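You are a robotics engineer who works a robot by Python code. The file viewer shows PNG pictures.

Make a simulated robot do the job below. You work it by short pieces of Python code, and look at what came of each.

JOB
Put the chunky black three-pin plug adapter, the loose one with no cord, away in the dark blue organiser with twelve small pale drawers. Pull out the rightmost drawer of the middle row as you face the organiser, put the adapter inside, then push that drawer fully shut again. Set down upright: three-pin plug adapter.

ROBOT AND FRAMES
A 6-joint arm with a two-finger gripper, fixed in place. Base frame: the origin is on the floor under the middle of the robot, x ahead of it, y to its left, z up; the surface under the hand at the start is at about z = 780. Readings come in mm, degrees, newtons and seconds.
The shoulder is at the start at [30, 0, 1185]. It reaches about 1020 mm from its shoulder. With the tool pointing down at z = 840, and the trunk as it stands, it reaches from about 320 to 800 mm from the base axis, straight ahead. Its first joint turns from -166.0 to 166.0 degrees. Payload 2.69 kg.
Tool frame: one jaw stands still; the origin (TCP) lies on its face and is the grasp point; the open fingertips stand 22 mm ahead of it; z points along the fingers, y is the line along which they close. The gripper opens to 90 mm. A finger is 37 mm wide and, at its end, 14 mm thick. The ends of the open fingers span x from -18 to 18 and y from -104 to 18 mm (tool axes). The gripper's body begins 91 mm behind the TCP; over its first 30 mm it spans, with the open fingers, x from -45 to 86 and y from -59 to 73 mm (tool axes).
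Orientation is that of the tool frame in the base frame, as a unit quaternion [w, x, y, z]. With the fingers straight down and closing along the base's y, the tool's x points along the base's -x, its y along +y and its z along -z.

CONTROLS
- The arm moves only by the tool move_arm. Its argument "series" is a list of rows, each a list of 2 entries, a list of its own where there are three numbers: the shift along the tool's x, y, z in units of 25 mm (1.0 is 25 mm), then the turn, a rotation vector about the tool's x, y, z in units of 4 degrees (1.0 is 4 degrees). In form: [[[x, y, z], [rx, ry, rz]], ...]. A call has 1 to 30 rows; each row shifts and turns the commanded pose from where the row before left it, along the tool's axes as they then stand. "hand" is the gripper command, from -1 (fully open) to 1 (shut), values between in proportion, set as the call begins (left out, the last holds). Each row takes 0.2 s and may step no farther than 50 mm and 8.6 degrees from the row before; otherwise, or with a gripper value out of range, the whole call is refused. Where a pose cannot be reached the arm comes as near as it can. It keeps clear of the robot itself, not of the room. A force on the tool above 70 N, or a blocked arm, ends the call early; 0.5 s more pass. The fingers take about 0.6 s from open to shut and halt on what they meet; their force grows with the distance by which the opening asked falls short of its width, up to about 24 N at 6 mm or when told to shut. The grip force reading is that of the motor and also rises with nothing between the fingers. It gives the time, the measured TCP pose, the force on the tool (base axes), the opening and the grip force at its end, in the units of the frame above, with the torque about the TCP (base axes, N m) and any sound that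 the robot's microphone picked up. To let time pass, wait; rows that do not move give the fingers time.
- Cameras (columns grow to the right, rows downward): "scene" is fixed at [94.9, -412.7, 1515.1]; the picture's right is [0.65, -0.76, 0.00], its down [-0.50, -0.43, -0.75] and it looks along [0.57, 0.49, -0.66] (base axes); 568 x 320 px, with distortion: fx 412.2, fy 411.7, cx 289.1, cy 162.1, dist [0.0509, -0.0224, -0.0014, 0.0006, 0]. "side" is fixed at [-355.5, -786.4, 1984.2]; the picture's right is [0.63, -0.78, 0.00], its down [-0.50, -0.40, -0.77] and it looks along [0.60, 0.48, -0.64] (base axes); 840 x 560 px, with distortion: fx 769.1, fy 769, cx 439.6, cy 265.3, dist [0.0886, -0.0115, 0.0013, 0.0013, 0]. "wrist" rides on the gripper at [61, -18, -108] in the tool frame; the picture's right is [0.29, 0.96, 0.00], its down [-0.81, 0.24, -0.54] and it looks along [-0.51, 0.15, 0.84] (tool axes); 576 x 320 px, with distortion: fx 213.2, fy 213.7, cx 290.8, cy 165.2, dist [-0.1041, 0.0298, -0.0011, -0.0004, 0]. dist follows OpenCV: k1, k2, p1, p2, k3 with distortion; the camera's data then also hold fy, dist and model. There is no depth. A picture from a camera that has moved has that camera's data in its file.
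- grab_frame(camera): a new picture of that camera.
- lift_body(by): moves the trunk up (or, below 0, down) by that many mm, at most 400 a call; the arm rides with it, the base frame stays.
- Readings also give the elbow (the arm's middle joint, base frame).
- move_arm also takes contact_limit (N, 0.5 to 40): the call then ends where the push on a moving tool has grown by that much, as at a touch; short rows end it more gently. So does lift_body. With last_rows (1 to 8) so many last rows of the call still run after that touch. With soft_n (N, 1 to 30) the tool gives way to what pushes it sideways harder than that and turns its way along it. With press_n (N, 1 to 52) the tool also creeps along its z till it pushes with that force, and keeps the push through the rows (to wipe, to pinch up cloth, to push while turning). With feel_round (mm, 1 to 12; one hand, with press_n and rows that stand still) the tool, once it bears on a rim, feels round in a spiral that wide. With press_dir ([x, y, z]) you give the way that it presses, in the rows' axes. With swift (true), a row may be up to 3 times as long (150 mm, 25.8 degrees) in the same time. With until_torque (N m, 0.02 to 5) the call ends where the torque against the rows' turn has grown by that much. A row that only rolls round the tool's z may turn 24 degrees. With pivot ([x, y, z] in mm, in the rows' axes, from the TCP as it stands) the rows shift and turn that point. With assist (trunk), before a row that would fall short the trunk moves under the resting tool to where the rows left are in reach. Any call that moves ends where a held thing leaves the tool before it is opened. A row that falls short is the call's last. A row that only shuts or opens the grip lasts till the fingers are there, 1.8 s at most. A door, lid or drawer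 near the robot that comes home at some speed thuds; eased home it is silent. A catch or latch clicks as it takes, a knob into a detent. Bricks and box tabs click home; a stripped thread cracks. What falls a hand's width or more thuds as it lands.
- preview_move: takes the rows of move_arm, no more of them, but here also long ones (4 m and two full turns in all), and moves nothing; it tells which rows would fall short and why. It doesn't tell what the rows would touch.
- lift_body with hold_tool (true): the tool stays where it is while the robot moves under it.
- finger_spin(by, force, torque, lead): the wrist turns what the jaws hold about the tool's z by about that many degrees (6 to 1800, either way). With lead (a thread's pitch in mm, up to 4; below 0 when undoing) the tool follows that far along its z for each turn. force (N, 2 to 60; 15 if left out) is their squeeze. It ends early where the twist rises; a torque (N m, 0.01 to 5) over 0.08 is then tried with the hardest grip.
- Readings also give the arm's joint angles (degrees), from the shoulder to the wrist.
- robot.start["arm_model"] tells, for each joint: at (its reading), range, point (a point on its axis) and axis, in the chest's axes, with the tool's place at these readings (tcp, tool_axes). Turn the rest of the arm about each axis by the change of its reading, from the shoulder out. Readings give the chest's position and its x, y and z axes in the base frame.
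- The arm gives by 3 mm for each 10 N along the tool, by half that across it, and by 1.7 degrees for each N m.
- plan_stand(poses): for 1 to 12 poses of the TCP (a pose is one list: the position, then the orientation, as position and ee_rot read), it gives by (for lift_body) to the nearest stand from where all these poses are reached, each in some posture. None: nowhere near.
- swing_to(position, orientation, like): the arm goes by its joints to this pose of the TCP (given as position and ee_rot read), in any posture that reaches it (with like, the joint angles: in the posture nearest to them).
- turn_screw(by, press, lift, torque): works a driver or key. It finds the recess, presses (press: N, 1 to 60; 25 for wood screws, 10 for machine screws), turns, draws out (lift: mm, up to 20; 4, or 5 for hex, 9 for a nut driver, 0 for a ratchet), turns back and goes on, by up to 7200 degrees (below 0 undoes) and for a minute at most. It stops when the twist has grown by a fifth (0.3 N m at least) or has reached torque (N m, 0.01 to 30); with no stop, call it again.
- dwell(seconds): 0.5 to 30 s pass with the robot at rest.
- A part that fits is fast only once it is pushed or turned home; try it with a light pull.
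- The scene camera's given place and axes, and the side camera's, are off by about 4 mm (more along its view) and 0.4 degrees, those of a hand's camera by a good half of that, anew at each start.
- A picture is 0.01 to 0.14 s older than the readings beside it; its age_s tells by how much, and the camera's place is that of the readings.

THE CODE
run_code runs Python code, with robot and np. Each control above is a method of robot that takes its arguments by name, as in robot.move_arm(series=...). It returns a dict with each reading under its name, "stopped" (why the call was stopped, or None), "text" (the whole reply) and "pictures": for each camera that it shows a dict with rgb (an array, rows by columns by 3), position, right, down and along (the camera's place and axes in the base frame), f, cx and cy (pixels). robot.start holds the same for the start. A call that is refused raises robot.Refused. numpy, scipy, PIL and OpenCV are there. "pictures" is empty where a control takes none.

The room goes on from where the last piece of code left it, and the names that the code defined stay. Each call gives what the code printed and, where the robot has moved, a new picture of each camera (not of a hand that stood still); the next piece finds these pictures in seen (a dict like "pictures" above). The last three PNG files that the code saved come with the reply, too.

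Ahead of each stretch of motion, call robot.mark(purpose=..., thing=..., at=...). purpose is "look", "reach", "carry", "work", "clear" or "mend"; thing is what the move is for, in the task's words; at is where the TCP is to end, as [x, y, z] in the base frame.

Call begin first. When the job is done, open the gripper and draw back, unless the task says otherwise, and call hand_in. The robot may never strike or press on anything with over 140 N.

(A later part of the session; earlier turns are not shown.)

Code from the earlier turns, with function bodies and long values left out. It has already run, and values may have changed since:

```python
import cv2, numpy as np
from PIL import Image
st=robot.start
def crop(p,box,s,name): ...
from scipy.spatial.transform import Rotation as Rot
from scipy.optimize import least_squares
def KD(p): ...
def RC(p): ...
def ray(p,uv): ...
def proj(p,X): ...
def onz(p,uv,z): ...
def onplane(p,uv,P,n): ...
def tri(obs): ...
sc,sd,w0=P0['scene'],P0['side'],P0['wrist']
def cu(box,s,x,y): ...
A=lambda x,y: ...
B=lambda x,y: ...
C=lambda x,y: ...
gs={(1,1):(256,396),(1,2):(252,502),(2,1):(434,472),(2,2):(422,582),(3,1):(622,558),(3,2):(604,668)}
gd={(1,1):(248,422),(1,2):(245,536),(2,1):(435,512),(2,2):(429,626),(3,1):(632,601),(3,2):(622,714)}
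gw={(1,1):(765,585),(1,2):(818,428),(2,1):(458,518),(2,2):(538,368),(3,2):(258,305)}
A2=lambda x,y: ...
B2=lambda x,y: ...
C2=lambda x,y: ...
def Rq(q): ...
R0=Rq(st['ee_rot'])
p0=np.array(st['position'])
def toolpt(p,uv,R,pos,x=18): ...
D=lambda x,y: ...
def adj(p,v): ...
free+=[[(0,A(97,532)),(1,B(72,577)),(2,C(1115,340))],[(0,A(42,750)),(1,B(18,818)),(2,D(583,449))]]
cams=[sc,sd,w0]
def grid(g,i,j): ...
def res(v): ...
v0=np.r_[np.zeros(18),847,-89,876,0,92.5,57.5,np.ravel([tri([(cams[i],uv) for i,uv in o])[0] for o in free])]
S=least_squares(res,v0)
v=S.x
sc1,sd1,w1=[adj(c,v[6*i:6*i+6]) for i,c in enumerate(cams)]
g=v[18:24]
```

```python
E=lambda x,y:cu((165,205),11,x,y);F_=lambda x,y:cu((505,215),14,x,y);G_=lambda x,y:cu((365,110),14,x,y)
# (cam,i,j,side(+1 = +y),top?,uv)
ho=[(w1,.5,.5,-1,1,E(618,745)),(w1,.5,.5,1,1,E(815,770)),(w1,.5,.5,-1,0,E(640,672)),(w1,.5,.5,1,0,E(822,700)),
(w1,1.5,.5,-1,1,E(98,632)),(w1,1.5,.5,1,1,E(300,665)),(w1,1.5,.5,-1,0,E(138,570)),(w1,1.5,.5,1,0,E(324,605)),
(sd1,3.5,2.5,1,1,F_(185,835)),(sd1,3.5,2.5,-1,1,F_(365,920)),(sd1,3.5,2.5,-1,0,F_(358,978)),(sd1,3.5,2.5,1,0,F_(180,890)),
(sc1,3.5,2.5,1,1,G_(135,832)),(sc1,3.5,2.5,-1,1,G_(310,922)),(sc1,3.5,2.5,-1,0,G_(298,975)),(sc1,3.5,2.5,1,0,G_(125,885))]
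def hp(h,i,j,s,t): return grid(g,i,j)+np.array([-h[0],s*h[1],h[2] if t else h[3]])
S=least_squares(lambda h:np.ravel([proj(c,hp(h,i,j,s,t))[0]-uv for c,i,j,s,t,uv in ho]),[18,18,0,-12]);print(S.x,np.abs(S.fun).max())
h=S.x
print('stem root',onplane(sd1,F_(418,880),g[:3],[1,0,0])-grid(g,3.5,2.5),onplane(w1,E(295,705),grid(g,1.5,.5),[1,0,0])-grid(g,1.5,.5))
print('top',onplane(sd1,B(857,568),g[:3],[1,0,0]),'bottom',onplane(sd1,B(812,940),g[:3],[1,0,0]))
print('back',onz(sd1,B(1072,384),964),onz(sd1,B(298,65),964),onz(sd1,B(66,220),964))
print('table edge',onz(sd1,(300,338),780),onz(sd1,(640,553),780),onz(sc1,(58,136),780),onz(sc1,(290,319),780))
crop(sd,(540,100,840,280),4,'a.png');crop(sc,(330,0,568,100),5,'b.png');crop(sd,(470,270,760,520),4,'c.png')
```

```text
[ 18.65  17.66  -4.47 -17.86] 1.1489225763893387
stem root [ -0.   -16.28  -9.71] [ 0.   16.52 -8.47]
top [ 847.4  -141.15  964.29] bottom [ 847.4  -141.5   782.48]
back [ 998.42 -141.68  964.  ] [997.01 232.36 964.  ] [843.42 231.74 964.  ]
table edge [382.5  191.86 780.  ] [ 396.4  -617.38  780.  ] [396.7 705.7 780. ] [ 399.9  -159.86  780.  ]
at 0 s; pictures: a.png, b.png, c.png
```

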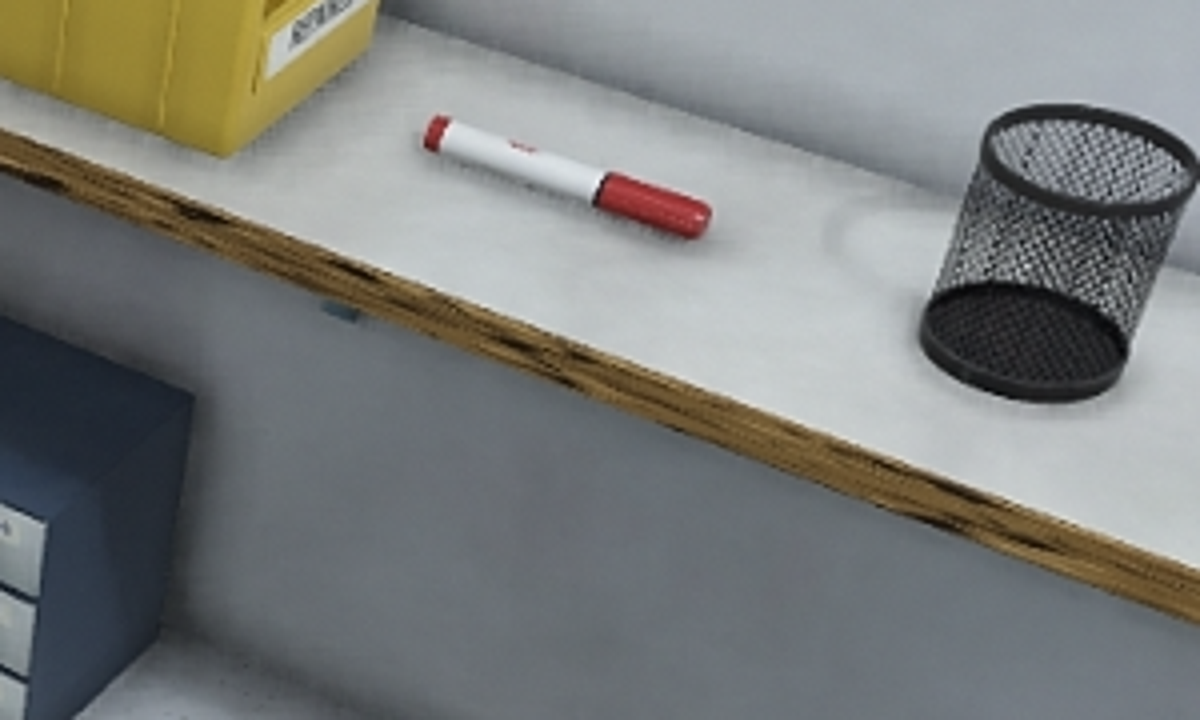

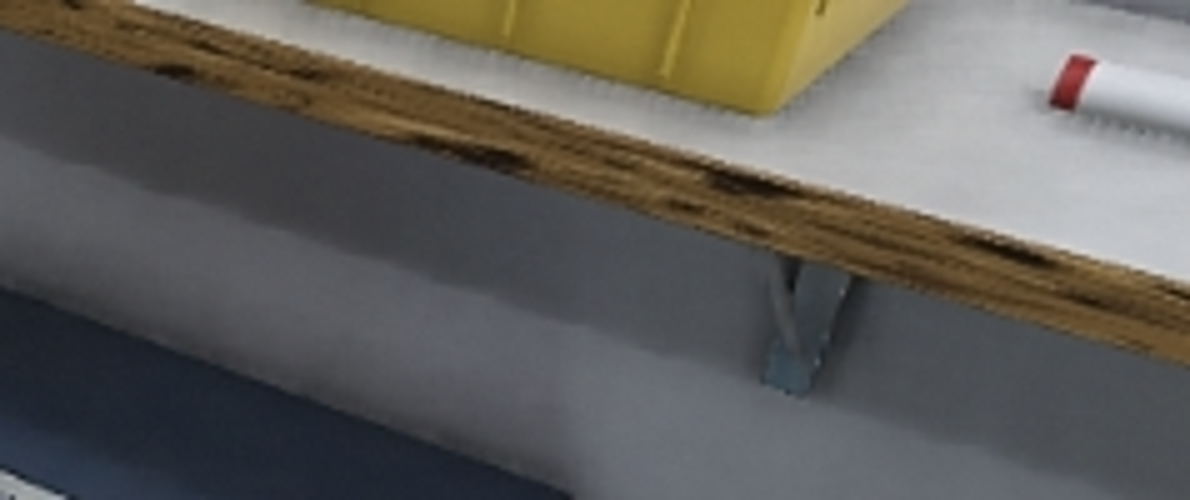

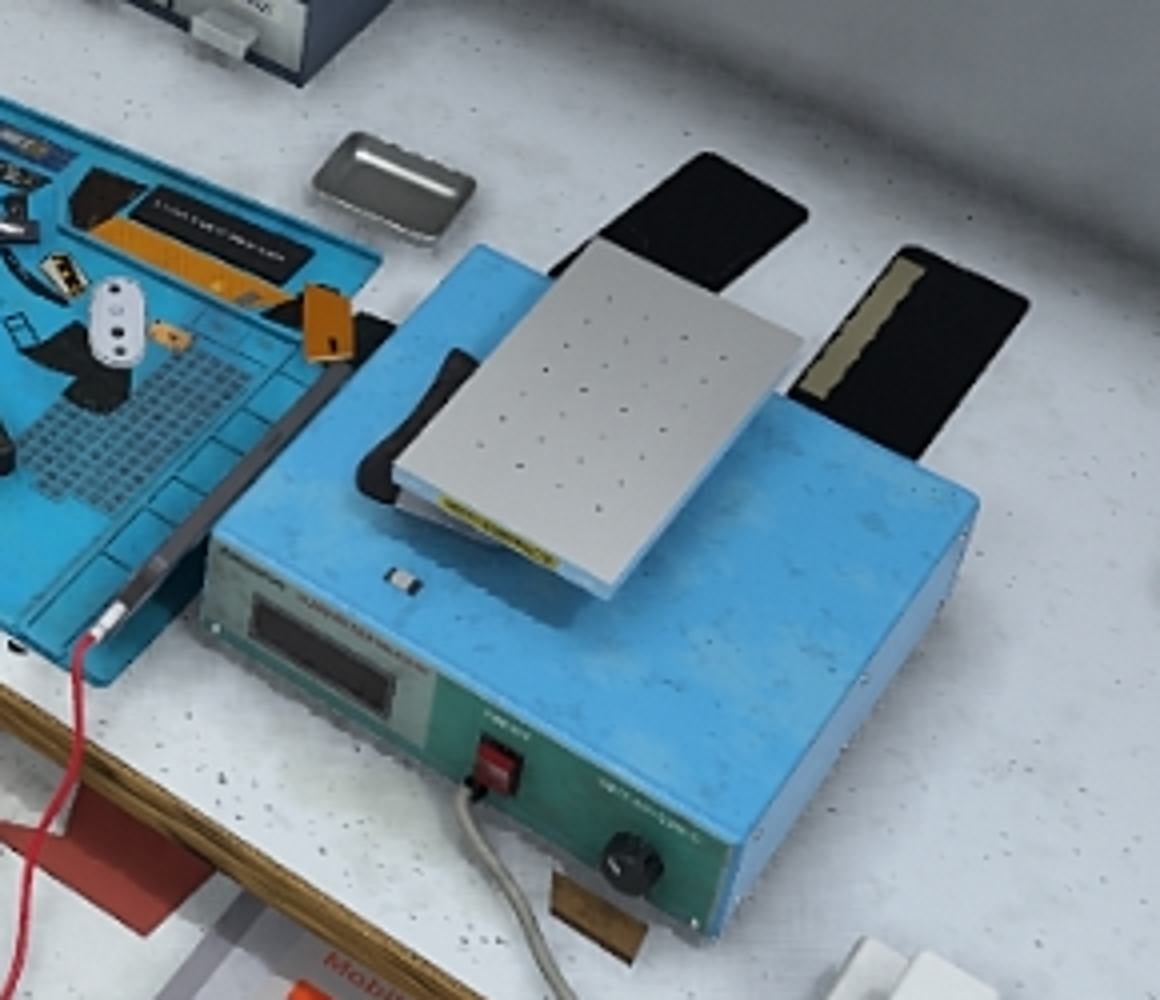

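```python
H=lambda x,y:cu((540,100),4,x,y);I_=lambda x,y:cu((330,0),5,x,y);J=lambda x,y:cu((470,270),4,x,y)
print('shelf knots',tri([(sd1,H(200,212)),(sc1,I_(750,183))]),tri([(sd1,H(350,269)),(sc1,I_(1015,248))]))
print('bin',tri([(sd1,H(226,156)),(sc1,I_(768,115))]))
b=onz(sd1,J(200,630),782);print('heater',b,onplane(sd1,J(215,528),b,[1,0,0]),onz(sd1,J(480,245),860))
print('plate',tri([(sd1,J(395,465)),(sc1,(453,308))]))
print('hot air tip',tri([(sc1,cu((100,0),7,700,622)),(sd1,cu((255,100),7,560,655))]))
print('hot air handle rear',tri([(sc1,(146,175)),(w1,D(870,120))]),'front',tri([(sc1,cu((100,0),7,570,815)),(w1,D(825,425))]))
def qR(R):
    q=Rot.from_matrix(R).as_quat(); return [q[3],q[0],q[1],q[2]]
Rdown=np.diag([-1.,1,-1])
def Rtool(tilt,yaw=0): # tilt: fingers lean forward from straight down
    return Rot.from_euler('z',yaw,degrees=True).as_matrix()@Rot.from_euler('y',-tilt,degrees=True).as_matrix()@Rdown
print(Rtool(60))
cmd=[p0.copy(),R0.copy()]
def rows_from(poses,start=None):
    p,R=start or cmd; out=[]
    for q,Q in poses:
        out.append([list(map(float,R.T@(q-p)/25)),list(map(float,np.degrees(Rot.from_matrix(R.T@Q).as_rotvec())/4))]); p,R=q,Q
    return out
from scipy.spatial.transform import Slerp
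from scipy.special import comb
def bez(ctrl,R1,n,start=None,r0=0,r1=1,ease=.6):
    p,R=start or cmd; Pn=np.array([p]+[np.array(c,float) for c in ctrl]);m=len(Pn)-1
    tt=np.linspace(0,1,400);Cv=sum(comb(m,k)*(tt**k*(1-tt)**(m-k))[:,None]*Pn[k] for k in range(m+1))
    L=np.r_[0,np.cumsum(np.linalg.norm(np.diff(Cv,axis=0),axis=1))];L=L/max(L[-1],1e-9)
    sl=Slerp([0,1],Rot.from_matrix([R,R1]));out=[]
    for i in range(1,n+1):
        u=i/n; s=(1-ease)*u+ease*(3*u*u-2*u**3)
        out.append((np.array([np.interp(s,L,Cv[:,k]) for k in range(3)]),sl(float(np.clip((s-r0)/(r1-r0),0,1))).as_matrix()))
    return out
for tilt in (55,60,65):
    ps=bez([[520,40,1056],[680,-70,960],[770,-70,880]],Rtool(tilt),16)+[(np.array([817,-76,880.]),Rtool(tilt)),(np.array([700,-76,880.]),Rtool(tilt))]
    print(robot.preview_move(series=rows_from(ps))['text'])
print(robot.plan_stand(poses=[[490,-160,815]+qR(Rtool(22,58)),[790,-76,880]+qR(Rtool(22)),[817,-76,880]+qR(Rtool(60))])['text'])
```

```text
shelf knots (array([ 788.39, -229.76, 1221.44]), [array([-0.1, -0.2]), array([0.1, 0.2])]) (array([ 780.89, -310.55, 1226.42]), [array([-0.1, -0.3]), array([0.1, 0.3])])
bin (array([ 833.36, -216.65, 1225.77]), [array([-0.1, -0.2]), array([0.1, 0.2])])
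heater [ 482.88 -317.97  782.  ] [ 482.88 -320.17  858.84] [ 724.36 -321.03  860.  ]
plate (array([ 523.38, -386.23,  915.22]), [array([ 0., -0.]), array([-0.1,  0.1])])
hot air tip (array([ 571.85,  244.26, 1039.62]), [array([-0.1,  0.1]), array([ 0.1, -0.1])])
hot air handle rear (array([399.02, 251.61, 900.18]), [array([-1.5,  0.1]), array([-2.3,  1.9])]) front (array([514.47, 260.38, 984.19]), [array([-2.9,  2.3]), array([-3.8,  6.9])])
[[-0.5   0.    0.87]
 [ 0.    1.    0.  ]
 [-0.87  0.   -0.5 ]]
every row is in reach
would fall short: row 8, 9, 10, 11, 12, 13, 14, 15, 16, 17, 18 (row 8: the arm can't take that pose from this posture; short by 15.0 mm and 2.0 degrees; another posture of the arm reaches the last pose; with assist the robot looks for a place from which the rows are in reach)
would fall short: row 8, 9, 10, 11, 12, 13, 14, 15, 16, 17, 18 (row 8: the arm can't take that pose from this posture; short by 27.0 mm and 4.0 degrees; another posture of the arm reaches the last pose; with assist the robot looks for a place from which the rows are in reach)
by: 0.0
at 0 s; pictures: scene, wrist, side
```

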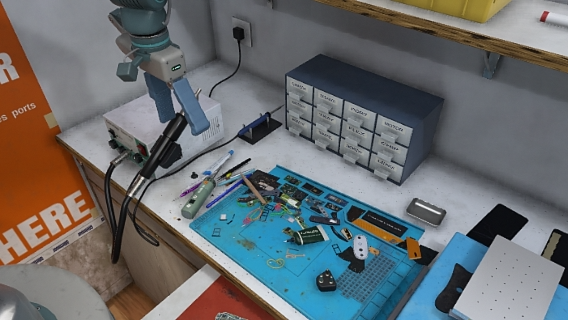

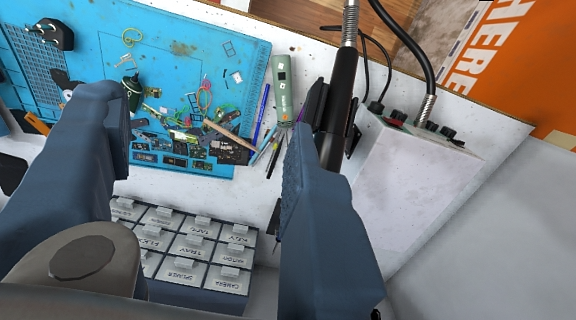

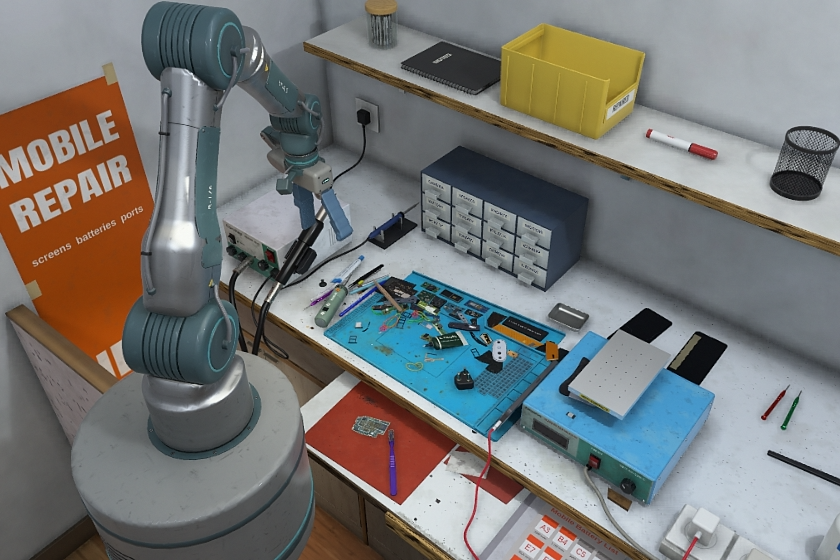

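```python
am=st['arm_model']
def fk(q,rd=st):
    p=np.array(am['tcp'],float);R=np.array(am['tool_axes']).T
    for i in reversed(range(7)):
        ax=np.array(am['axis'][i])
        if not ax.any(): continue
        M=Rot.from_rotvec(ax/np.linalg.norm(ax)*np.radians(q[i]-am['at'][i])).as_matrix();c=np.array(am['point'][i])
        p=c+M@(p-c);R=M@R
    Cx=np.array(rd['chest axes']).T
    return np.array(rd['chest position'])+Cx@p,Cx@R
def ik(p,R,q0,rd=st):
    def f(q):
        a,b=fk(q,rd);return np.r_[a-p,300*Rot.from_matrix(b@R.T).as_rotvec(),1e-3*(q-q0)]
    return least_squares(f,q0).x
T=22;Rh=Rtool(T)
def tcp_from_corner(x,y,z,R=Rh): return np.array([x,y,z])-R@np.array([-18.5,0,22])
pg=tcp_from_corner(842,-76,859);print(pg)
pre=pg+[-50,5,12]
ps=bez([[500,60,1056],[660,-71,940],pre],Rh,16)
q=np.array(am['at'])
for p,R in ps[1::2]+[(pg,Rh),(pg+[-100,0,0],Rh),(pg+[-125,0,15],Rh),(np.array([600,-120,900.]),Rtool(T,25)),(np.array([520,-150,890.]),Rtool(T,50)),(np.array([480,-160,815.]),Rtool(T,58))]:
    q=ik(p,R,q);print(p,q)
print(robot.preview_move(series=rows_from(ps+[(pg,Rh),(pg+[-105,0,0],Rh)]))['text'])
```

```text
[816.61 -76.   872.47]
[ 475.63  174.56 1054.07] [-21.74  22.76  -0.   115.32  -1.04  40.51  22.51]
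[ 498.53  124.79 1044.17] [-15.52  23.32  -0.   116.54  -2.04  36.16  17.11]
[ 535.24   70.05 1023.86] [ -8.45  26.72   0.   115.15  -2.26  30.84  10.31]
[582.74  18.78 994.97] [ -2.16  32.75   0.   110.55  -1.07  25.77   3.08]
[636.01 -23.34 961.63] [  2.41  40.29   0.   103.16   1.51  22.08  -3.74]
[689.14 -52.64 928.78] [ 5.1  48.11  0.   94.05  4.43 20.25 -9.02]
[735.35 -67.64 901.54] [  6.18  55.03   0.    84.85   6.25  20.01 -11.68]
[766.61 -71.   884.47] [  6.24  59.78   0.    77.94   6.68  20.53 -12.05]
[816.61 -76.   872.47] [  6.2   67.52   0.    62.58   4.93  28.11 -10.11]
[716.61 -76.   872.47] [  7.23  55.97   0.    89.62  12.26  12.85 -18.67]
[691.61 -76.   887.47] [  7.54  52.08   0.    95.64  15.2   10.82 -21.95]
[ 600. -120.  900.] [ 17.84  45.52   0.   108.96  59.21  17.25 -98.74]
[ 520. -150.  890.] [  26.74   44.71    0.    114.25   55.27   26.34 -128.02]
[ 480. -160.  815.] [  30.29   53.71    0.    114.32   64.12   24.59 -150.08]
every row is in reach
at 0 s; pictures: scene, wrist, side
```

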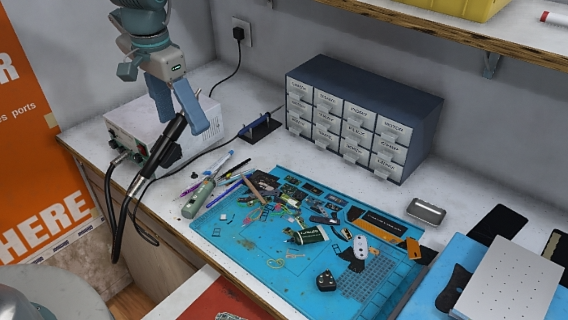

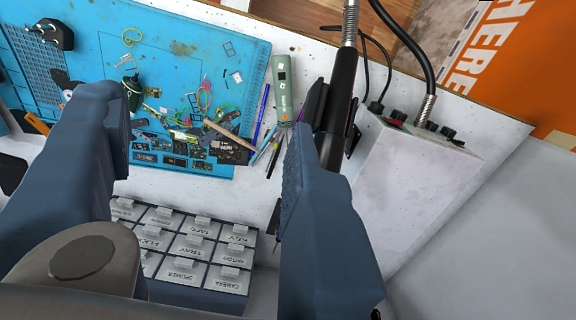

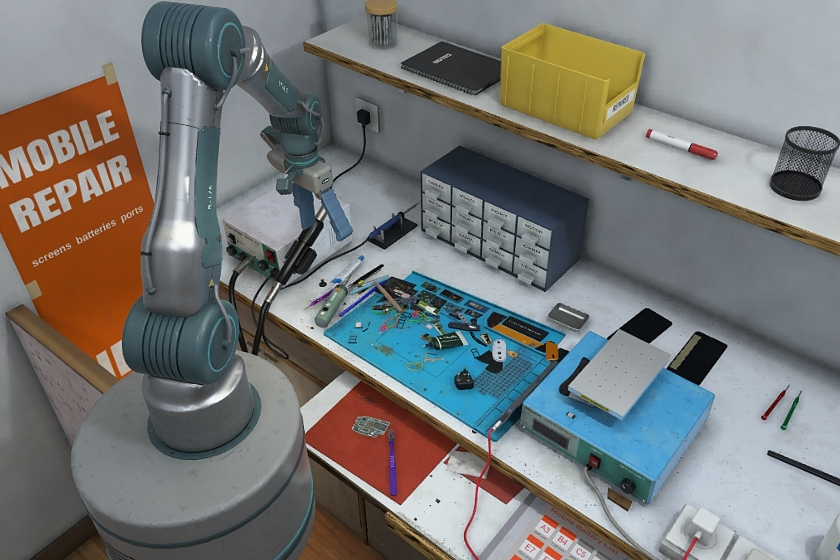

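```python
def go(poses,**kw):
    global cmd,last
    r=robot.move_arm(series=rows_from(poses),**kw); last=r
    if r['stopped']: cmd=[np.array(r['position'],float),Rq(r['ee_rot'])]
    else: cmd=[poses[-1][0].copy(),poses[-1][1].copy()]
    print(r['text']);print('aim',poses[-1][0],'err',np.array(r['position'])-poses[-1][0],np.degrees(Rot.from_matrix(Rq(r['ee_rot'])@poses[-1][1].T).as_rotvec()))
    return r
hand=lambda w:1-2*w/90
robot.mark(purpose='reach',thing='rightmost drawer of the middle row',at=list(map(float,pre)))
r1=go(ps,hand=hand(56))
```

```text
t: 3.9
position: [765.0, -70.9, 883.1]
ee_rot: [0.191, 0.001, 0.981, 0.0]
force: [0.1, 0.1, 0.0]
moment: [0.0, 0.03, 0.02]
grip_width: 56.0
grasp_force: 0.1
joint angles: [6.3, 58.7, 0.0, 79.7, 7.1, 19.6, -12.5]
elbow: [393.9, -39.9, 1361.8]
joints allow a turn about the tool's z of: [180.0, -160.0]
trunk travel left (down, up): [-253.0, 287.0]
chest position: [4.5, -0.7, 1184.3]
chest axes: [[1.0, 0.0, -0.0039], [0.0, 1.0, 0.0004], [0.0039, -0.0004, 1.0]]
aim [766.61 -71.   884.47] err [-1.61  0.1  -1.37] [ 0.02 -0.04 -0.11]
at 4 s; pictures: scene, wrist, side
```

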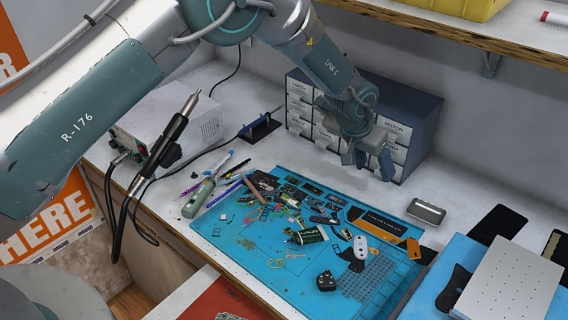

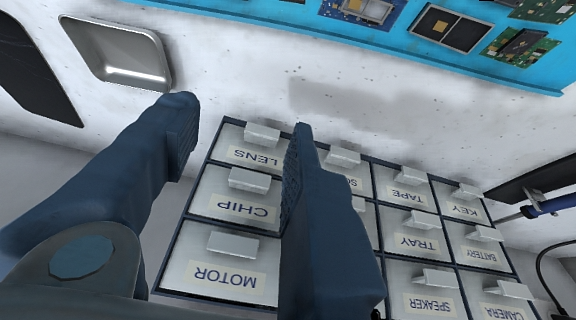

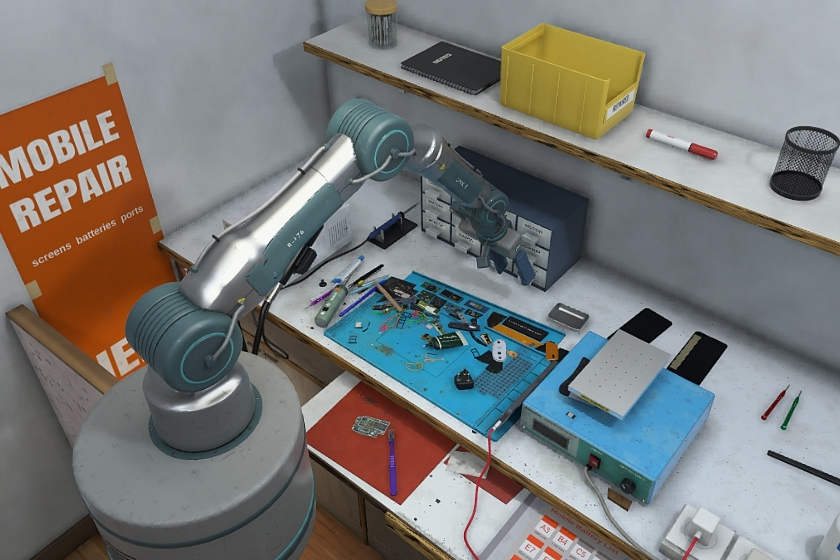

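```python
wB=seen['wrist'];scB=seen['scene'];sdB=seen['side'];RB=Rq(r1['ee_rot']);pB=np.array(r1['position'])
from PIL import ImageDraw
def over(p,box,s,name,pts=(),lines=()):
    im=Image.fromarray(p['rgb']).crop(box);im=im.resize((int(im.width*s),int(im.height*s)),Image.BICUBIC);d=ImageDraw.Draw(im)
    f=lambda X:(proj(p,X)+.5-box[:2])*s
    for X in pts:
        u,v_=f(X)[0];d.ellipse([u-3,v_-3,u+3,v_+3],outline='red')
    for L in lines: d.line([tuple(a) for a in f(L)],fill='yellow')
    im.save(name)
pts=[grid(g,i,j) for i in range(5) for j in range(4)]+[hp(h,i+.5,j+.5,s,t) for i in range(4) for j in range(3) for s in(-1,1) for t in (0,1)]
over(wB,(145,105,315,320),6,'a.png',pts);over(wB,(340,135,550,320),6,'b.png',pts)
```

```text
at 4 s; pictures: a.png, b.png
```

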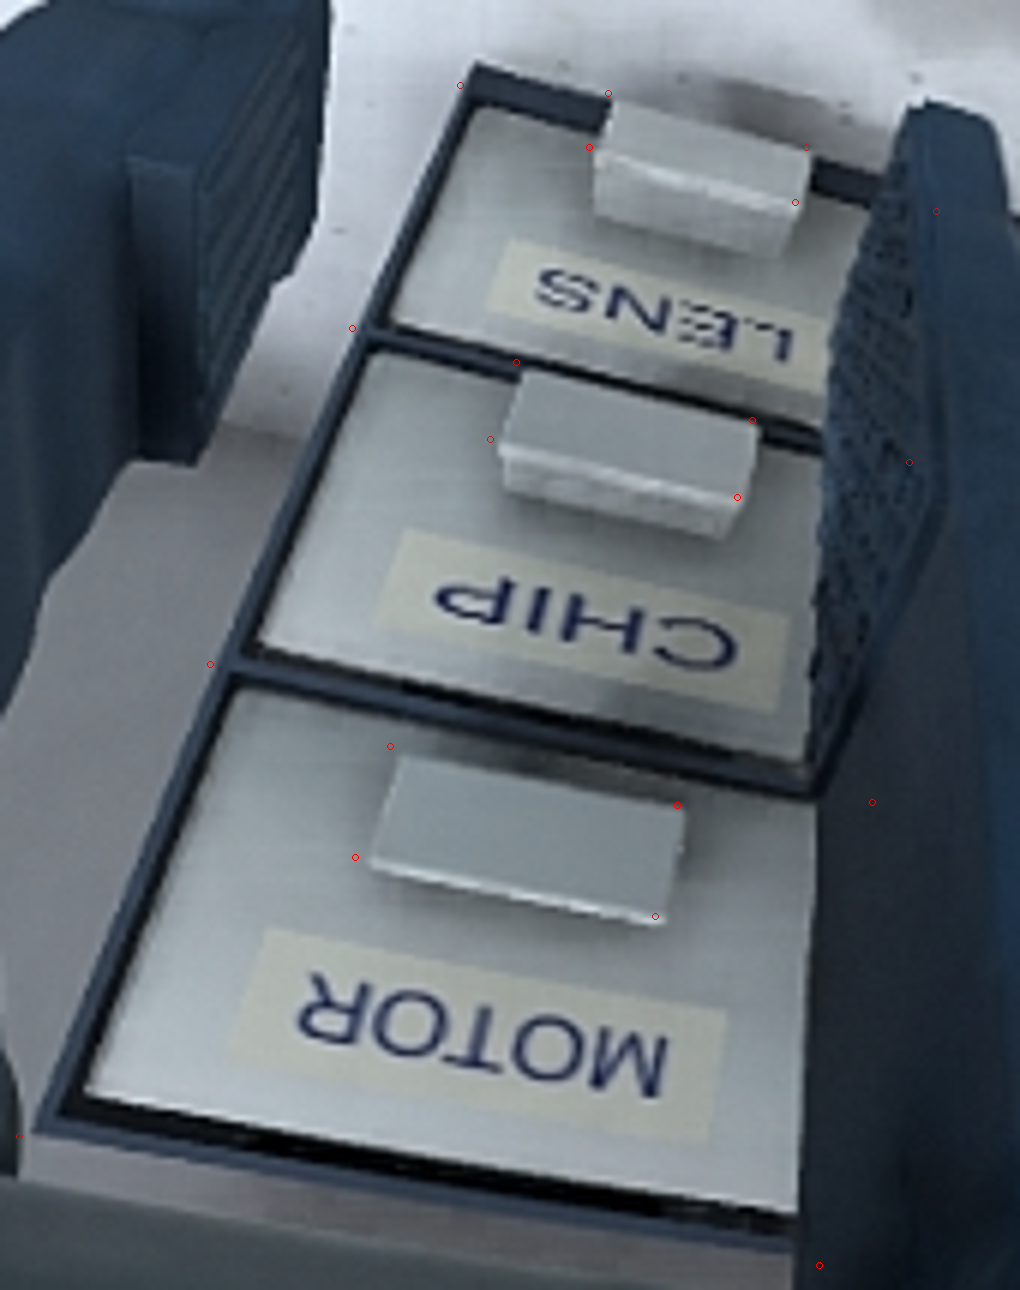

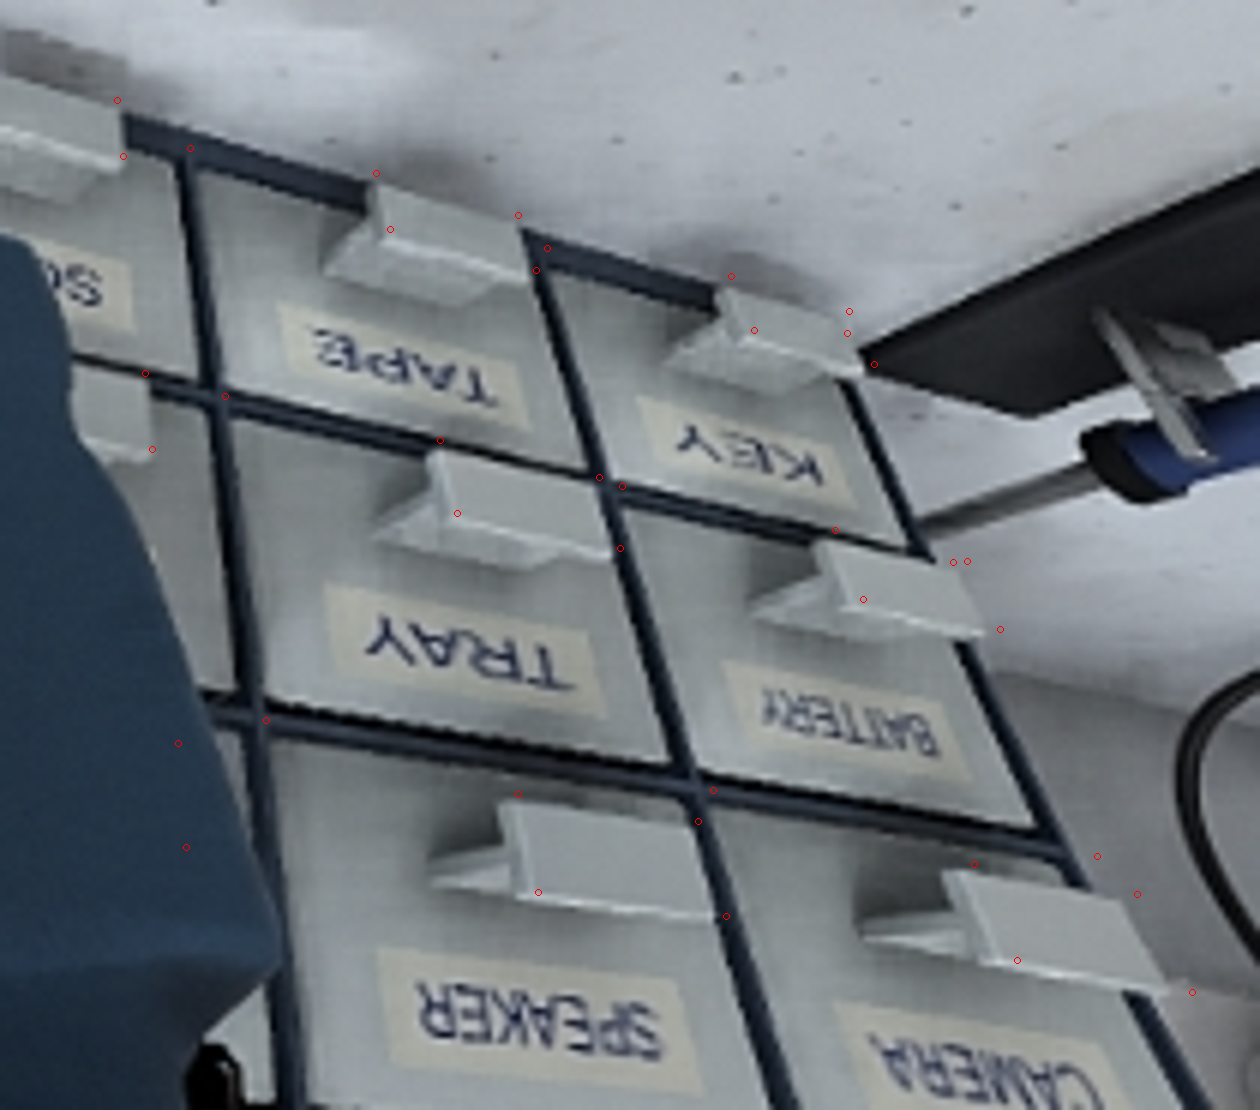

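```python
Ka=lambda x,y:cu((145,105),6,x,y);Kb=lambda x,y:cu((340,135),6,x,y)
def adjc(p,v):
    q=dict(p);M=RC(p);q['position']=np.array(p['position'])+M.T@v[:3]
    q['right'],q['down'],q['along']=Rot.from_rotvec(np.radians(v[3:6])).as_matrix()@M;return q
GO=[(0,k,A(*uv)) for k,uv in gs.items()]+[(1,k,B(*uv)) for k,uv in gd.items()]+[(2,k,C(*uv)) for k,uv in gw.items()]
GO+=[(3,(4,2),Ka(369,335)),(3,(4,1),Ka(233,662)),(3,(2,2),Kb(216,399)),(3,(2,1),Kb(252,717)),(3,(1,2),Kb(605,490)),(3,(1,1),Kb(687,783))]
HO=[({id(sc1):0,id(sd1):1,id(w1):2}[id(c)],i,j,s,t,uv) for c,i,j,s,t,uv in ho]
for (i,j),Kk,cs in [((3.5,1.5),Ka,[(498,447),(745,503),(525,371),(760,426)]),((3.5,.5),Ka,[(368,866),(666,925),(402,756),(688,812)]),((3.5,2.5),Ka,[(593,154),(800,208),(613,100),(812,152)]),((1.5,.5),Kb,[(524,895),(718,921),(506,800),(690,826)]),((.5,.5),Kb,[(988,960),(1168,993),(950,868),(1120,899)]),((1.5,1.5),Kb,[(448,522),(614,557),(434,449),(594,486)])]:
    for (s,t),uv in zip([(-1,1),(1,1),(-1,0),(1,0)],cs): HO.append((3,i,j,s,t,Kk(*uv)))
def hp2(g,h,i,j,s,t): return grid(g,i,j)+Rot.from_euler('z',g[3],degrees=True).apply([-h[0],s*h[1],h[2] if t else h[3]])
def camset(v): return [adjc(sc,v[:6]),adjc(sd,v[6:12]),adjc(w0,v[12:18]),adjc(wB,v[12:18])]
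def res2(v):
    cs=camset(v);g=v[18:24];h=v[24:28];X=v[28:].reshape(-1,3);r=[]
    for i in range(3):
        s=1 if i<2 else .55; r+=list(v[6*i:6*i+3]/(3*s))+list(v[6*i+3:6*i+6]/(.3*s))
    for c,k,uv in GO: r+=list((proj(cs[c],grid(g,*k))[0]-uv)/.5)
    for c,i,j,s,t,uv in HO: r+=list((proj(cs[c],hp2(g,h,i,j,s,t))[0]-uv)/.5)
    for x,o in zip(X,free):
        for i,uv in o: r+=list((proj(cs[i],x)[0]-uv)/.5)
    return np.array(r)
S=least_squares(res2,np.r_[np.zeros(18),g,h,v[24:]]);v2=S.x
print(v2[:18].reshape(3,6),v2[18:24],v2[24:28],v2[28:].reshape(-1,3),S.cost,sep='\n')
print(np.sqrt(np.diag(np.linalg.inv(S.jac.T@S.jac)))[18:28])
g=v2[18:24];h=v2[24:28];sc1,sd1,w1,wB1=camset(v2)
print([hp2(g,h,3.5,1.5,s,t) for s in (1,-1) for t in (1,0)])
for a in [(925,100),(990,122),(945,510)]: print('fixed',toolpt(wB1,Ka(*a),RB,pB))
for a in [(195,465),(195,175),(325,5)]: print('mov',toolpt(wB1,Ka(*a),RB,pB))
```

```text
[[ 2.38 -3.33  7.31  0.17 -0.1  -0.15]
 [ 1.34  1.32 -1.74  0.01 -0.11  0.11]
 [ 0.25 -1.16 -1.16  0.17 -0.02  0.03]]
[851.13 -92.25 873.11   0.04  93.66  58.18]
[ 20.94  18.04  -2.67 -16.07]
[[ 490.73 -161.17  820.63]
 [ 490.97 -161.32  802.74]
 [ 509.51 -161.58  821.45]
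 [ 510.27 -162.01  803.52]
 [ 501.13 -177.58  821.35]
 [ 501.65 -177.82  803.14]
 [ 479.58 -111.02  783.54]
 [ 850.36  236.13  780.21]
 [ 708.13  146.7   783.65]]
36.22122887890992
[1.53 1.61 1.54 0.12 0.22 0.2  0.35 0.1  0.26 0.27]
[array([830.18, -74.23, 870.44]), array([830.18, -74.23, 857.03]), array([ 830.21, -110.31,  870.44]), array([ 830.21, -110.31,  857.03])]
fixed [18.   -0.63 14.53]
fixed [18.    6.27 13.66]
fixed [ 18.    -1.67 -50.92]
mov [ 18.   -39.5  -61.34]
mov [ 18.   -50.98 -35.48]
mov [ 18.   -54.55  -3.03]
at 4 s; pictures: none, as the robot has not moved
```

```python
pg=tcp_from_corner(845.5,-73.6,859.5)
robot.mark(purpose='reach',thing='rightmost drawer of the middle row',at=list(map(float,pg)))
r=go(bez([pg+[-15,3.5,1],pg],Rh,5),contact_limit=8)
if not r['stopped']:
    r2=go([tuple(cmd)],hand=1)
```

```text
t: 6.5
position: [808.4, -71.4, 873.9]
ee_rot: [0.191, 0.001, 0.982, 0.0]
force: [0.0, -0.2, 0.2]
moment: [-0.01, 0.05, 0.0]
grip_width: 56.0
grasp_force: 0.1
joint angles: [6.0, 64.9, 0.0, 67.4, 5.3, 25.6, -10.3]
elbow: [412.4, -39.8, 1320.9]
joints allow a turn about the tool's z of: [180.0, -160.0]
trunk travel left (down, up): [-253.0, 287.0]
chest position: [4.9, -0.6, 1184.3]
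chest axes: [[1.0, 0.0, -0.0043], [0.0, 1.0, 0.0004], [0.0043, -0.0004, 1.0]]
stopped in row 5: the force on the tool changed by as much as was asked; the commanded pose now lies on the row's line, as far along as the tool got
aim [820.11 -73.6  872.97] err [-11.71   2.2    0.93] [ 0.02 -0.01 -0.11]
at 6 s; pictures: scene, wrist, side
```

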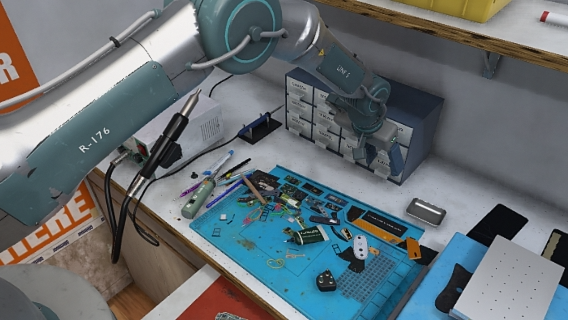

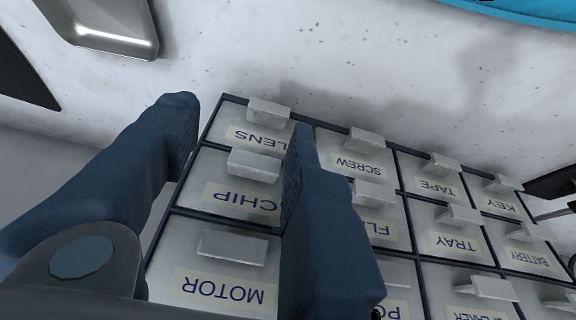

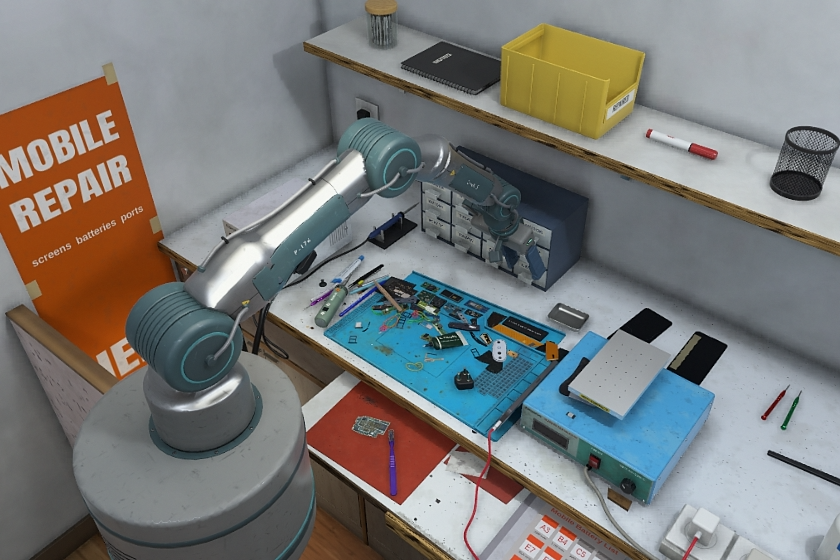

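```python
W=lambda p:adjc(p,v2[12:18]);SC=lambda p:adjc(p,v2[:6]);SD=lambda p:adjc(p,v2[6:12])
wC=W(seen['wrist']);RCc=Rq(r['ee_rot']);pC=np.array(r['position'])
pts=[grid(g,i,j) for i in range(5) for j in range(4)]+[hp2(g,h,i+.5,j+.5,s,t) for i in range(4) for j in range(3) for s in(-1,1) for t in (0,1)]
fl=[[pC+RCc@np.array(a) for a in [(18.5,0,-80),(18.5,0,22),(-18.5,0,22),(-18.5,0,-30),(-18.5,0,-80)]]]
over(wC,(135,80,345,320),5,'a.png',pts,fl)
over(SC(seen['scene']),(320,70,440,195),9,'b.png',pts,fl)
over(SD(seen['side']),(460,175,580,300),9,'c.png',pts,fl)
for j in (.5,1.5): print([RCc.T@(hp2(g,h,3.5,j,s,t)-pC) for s in (1,-1) for t in (1,0)])
```

```text
[array([-40.7 ,  -2.77, -42.56]), array([-35.68,  -2.77, -30.14]), array([-40.8 , -38.85, -42.54]), array([-35.78, -38.85, -30.11])]
[array([-18.9 ,  -2.79,  11.38]), array([-13.88,  -2.79,  23.8 ]), array([-18.99, -38.87,  11.4 ]), array([-13.97, -38.87,  23.82])]
at 6 s; pictures: a.png, b.png, c.png
```

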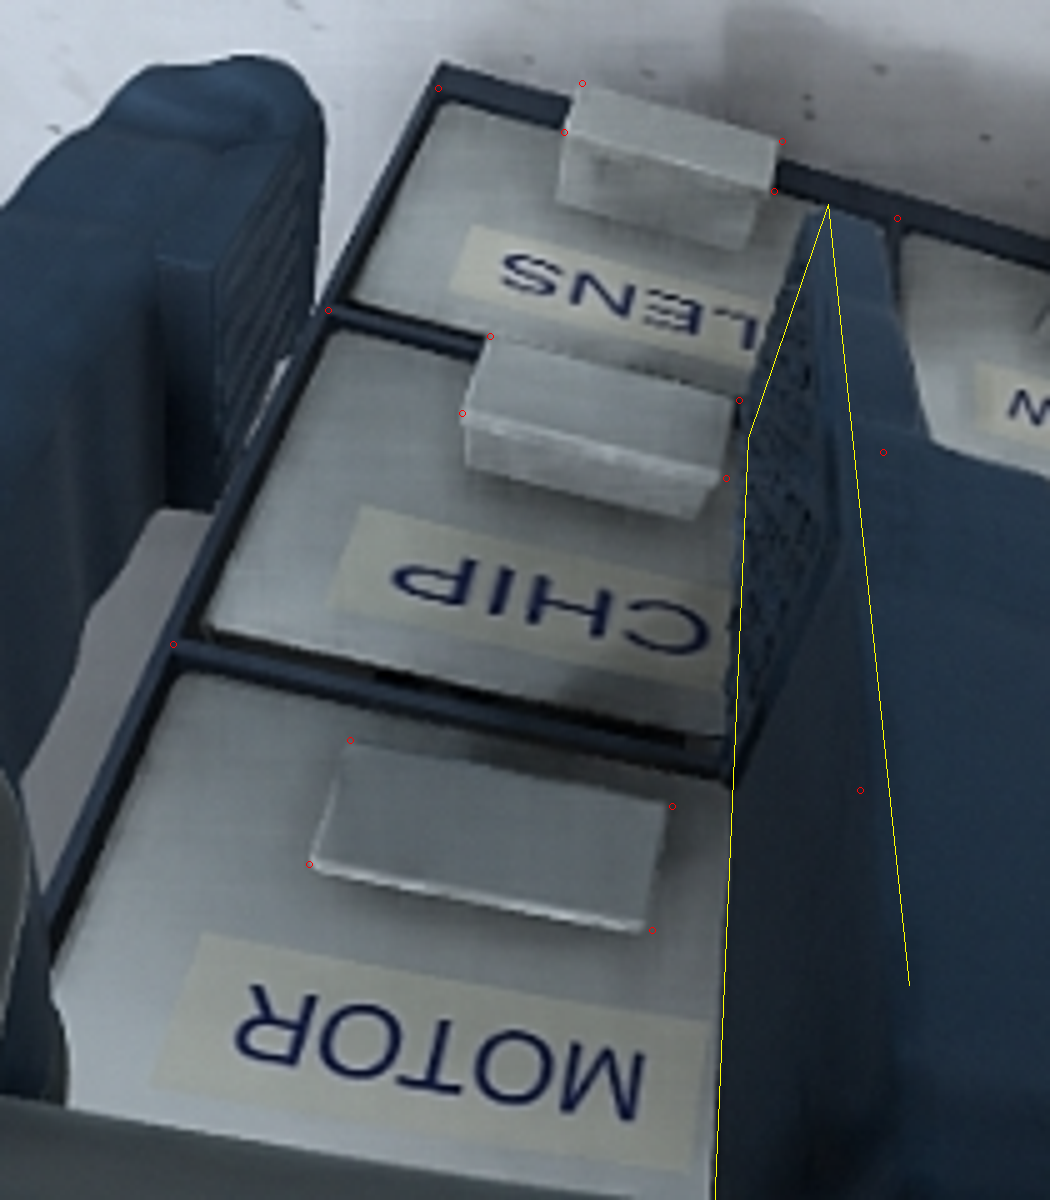

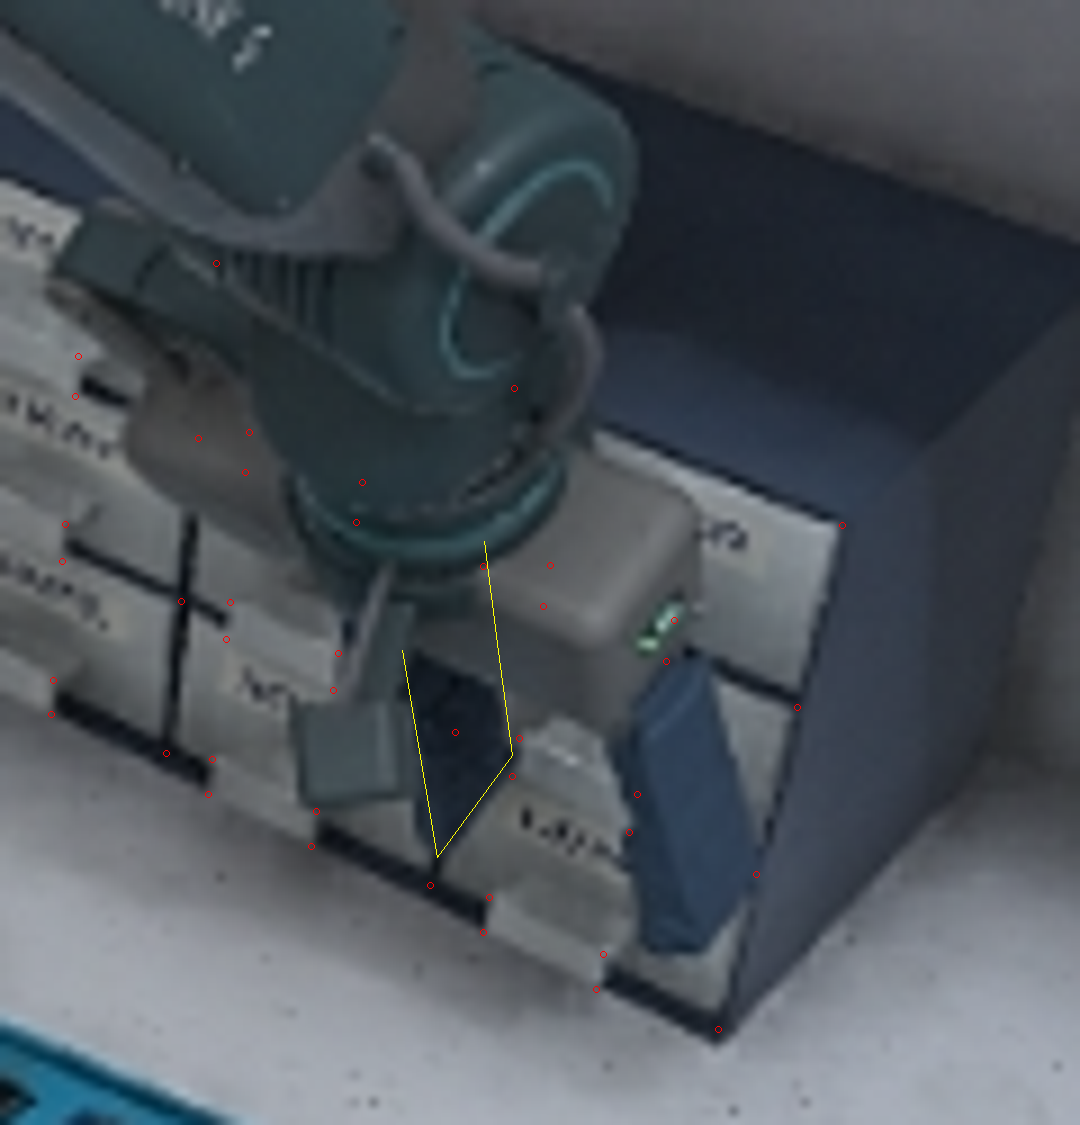

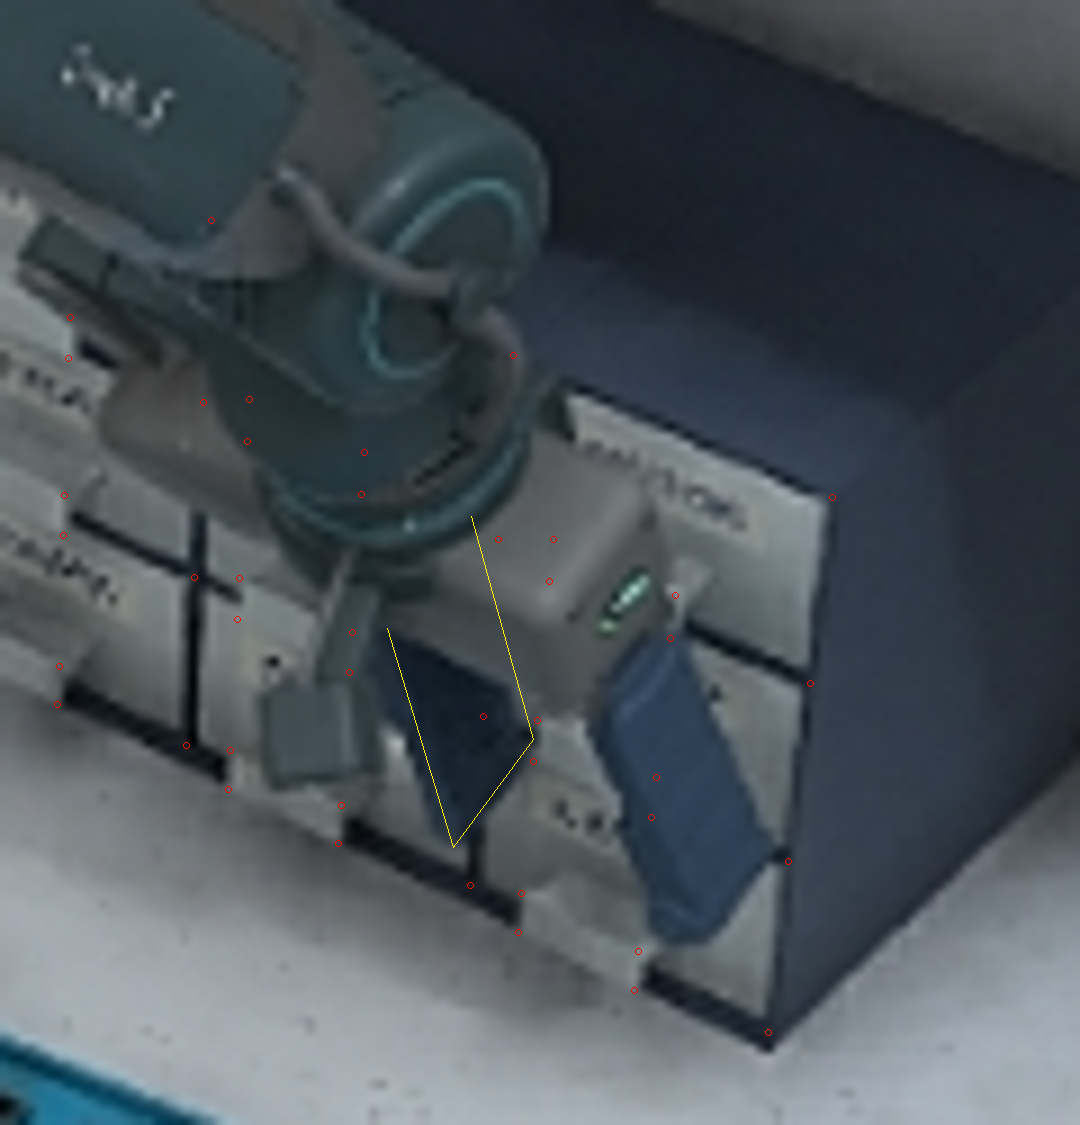

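```python
OFF=np.array([1.6,-.1,1.4])
def go(poses,**kw):
    global cmd,last
    r=robot.move_arm(series=rows_from(poses),**kw); last=r
    if r['stopped']: cmd=[np.array(r['position'],float)+OFF,min([p[1] for p in poses],key=lambda Q:Rot.from_matrix(Q.T@Rq(r['ee_rot'])).magnitude()).copy()]
    else: cmd=[poses[-1][0].copy(),poses[-1][1].copy()]
    print('\n'.join(l for l in r['text'].split('\n') if not l.startswith(('chest','trunk','elbow','joints allow'))));print('aim',poses[-1][0],'err',np.array(r['position'])-poses[-1][0],np.degrees(Rot.from_matrix(Rq(r['ee_rot'])@poses[-1][1].T).as_rotvec()))
    return r
cmd=[pC+OFF,Rh.copy()]
robot.mark(purpose='reach',thing='rightmost drawer of the middle row',at=[818.5,-72,871.5])
r=go([(np.array([810.5,-68.7,874.6]),Rh),(np.array([820,-68.7,873.]),Rh)],contact_limit=4)
if not r['stopped']:
    r=go([(np.array([820,y,873.]),Rh) for y in (-70.3,-71.5,-72.5,-73.5)],contact_limit=2)
```

```text
t: 7.7
position: [817.0, -69.9, 871.8]
ee_rot: [0.191, 0.001, 0.982, 0.0]
force: [0.0, 0.3, -0.9]
moment: [0.0, 0.02, -0.03]
grip_width: 56.0
grasp_force: 0.1
joint angles: [5.7, 66.4, 0.0, 64.4, 4.8, 27.1, -9.5]
aim [820.  -68.7 873. ] err [-3.  -1.2 -1.2] [ 0.02 -0.01 -0.11]
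t: 9.2
position: [817.3, -72.5, 870.8]
ee_rot: [0.191, 0.0, 0.982, 0.001]
force: [0.9, 0.4, -0.6]
moment: [0.0, 0.02, 0.0]
grip_width: 56.0
grasp_force: 0.0
joint angles: [5.9, 66.6, 0.0, 64.1, 5.0, 27.3, -9.9]
stopped in row 4: the force on the tool changed by as much as was asked; the commanded pose now lies on the row's line, as far along as the tool got
aim [820.  -73.5 873. ] err [-2.7  1.  -2.2] [ 0.11 -0.01  0.02]
at 9 s; pictures: scene, wrist, side
```

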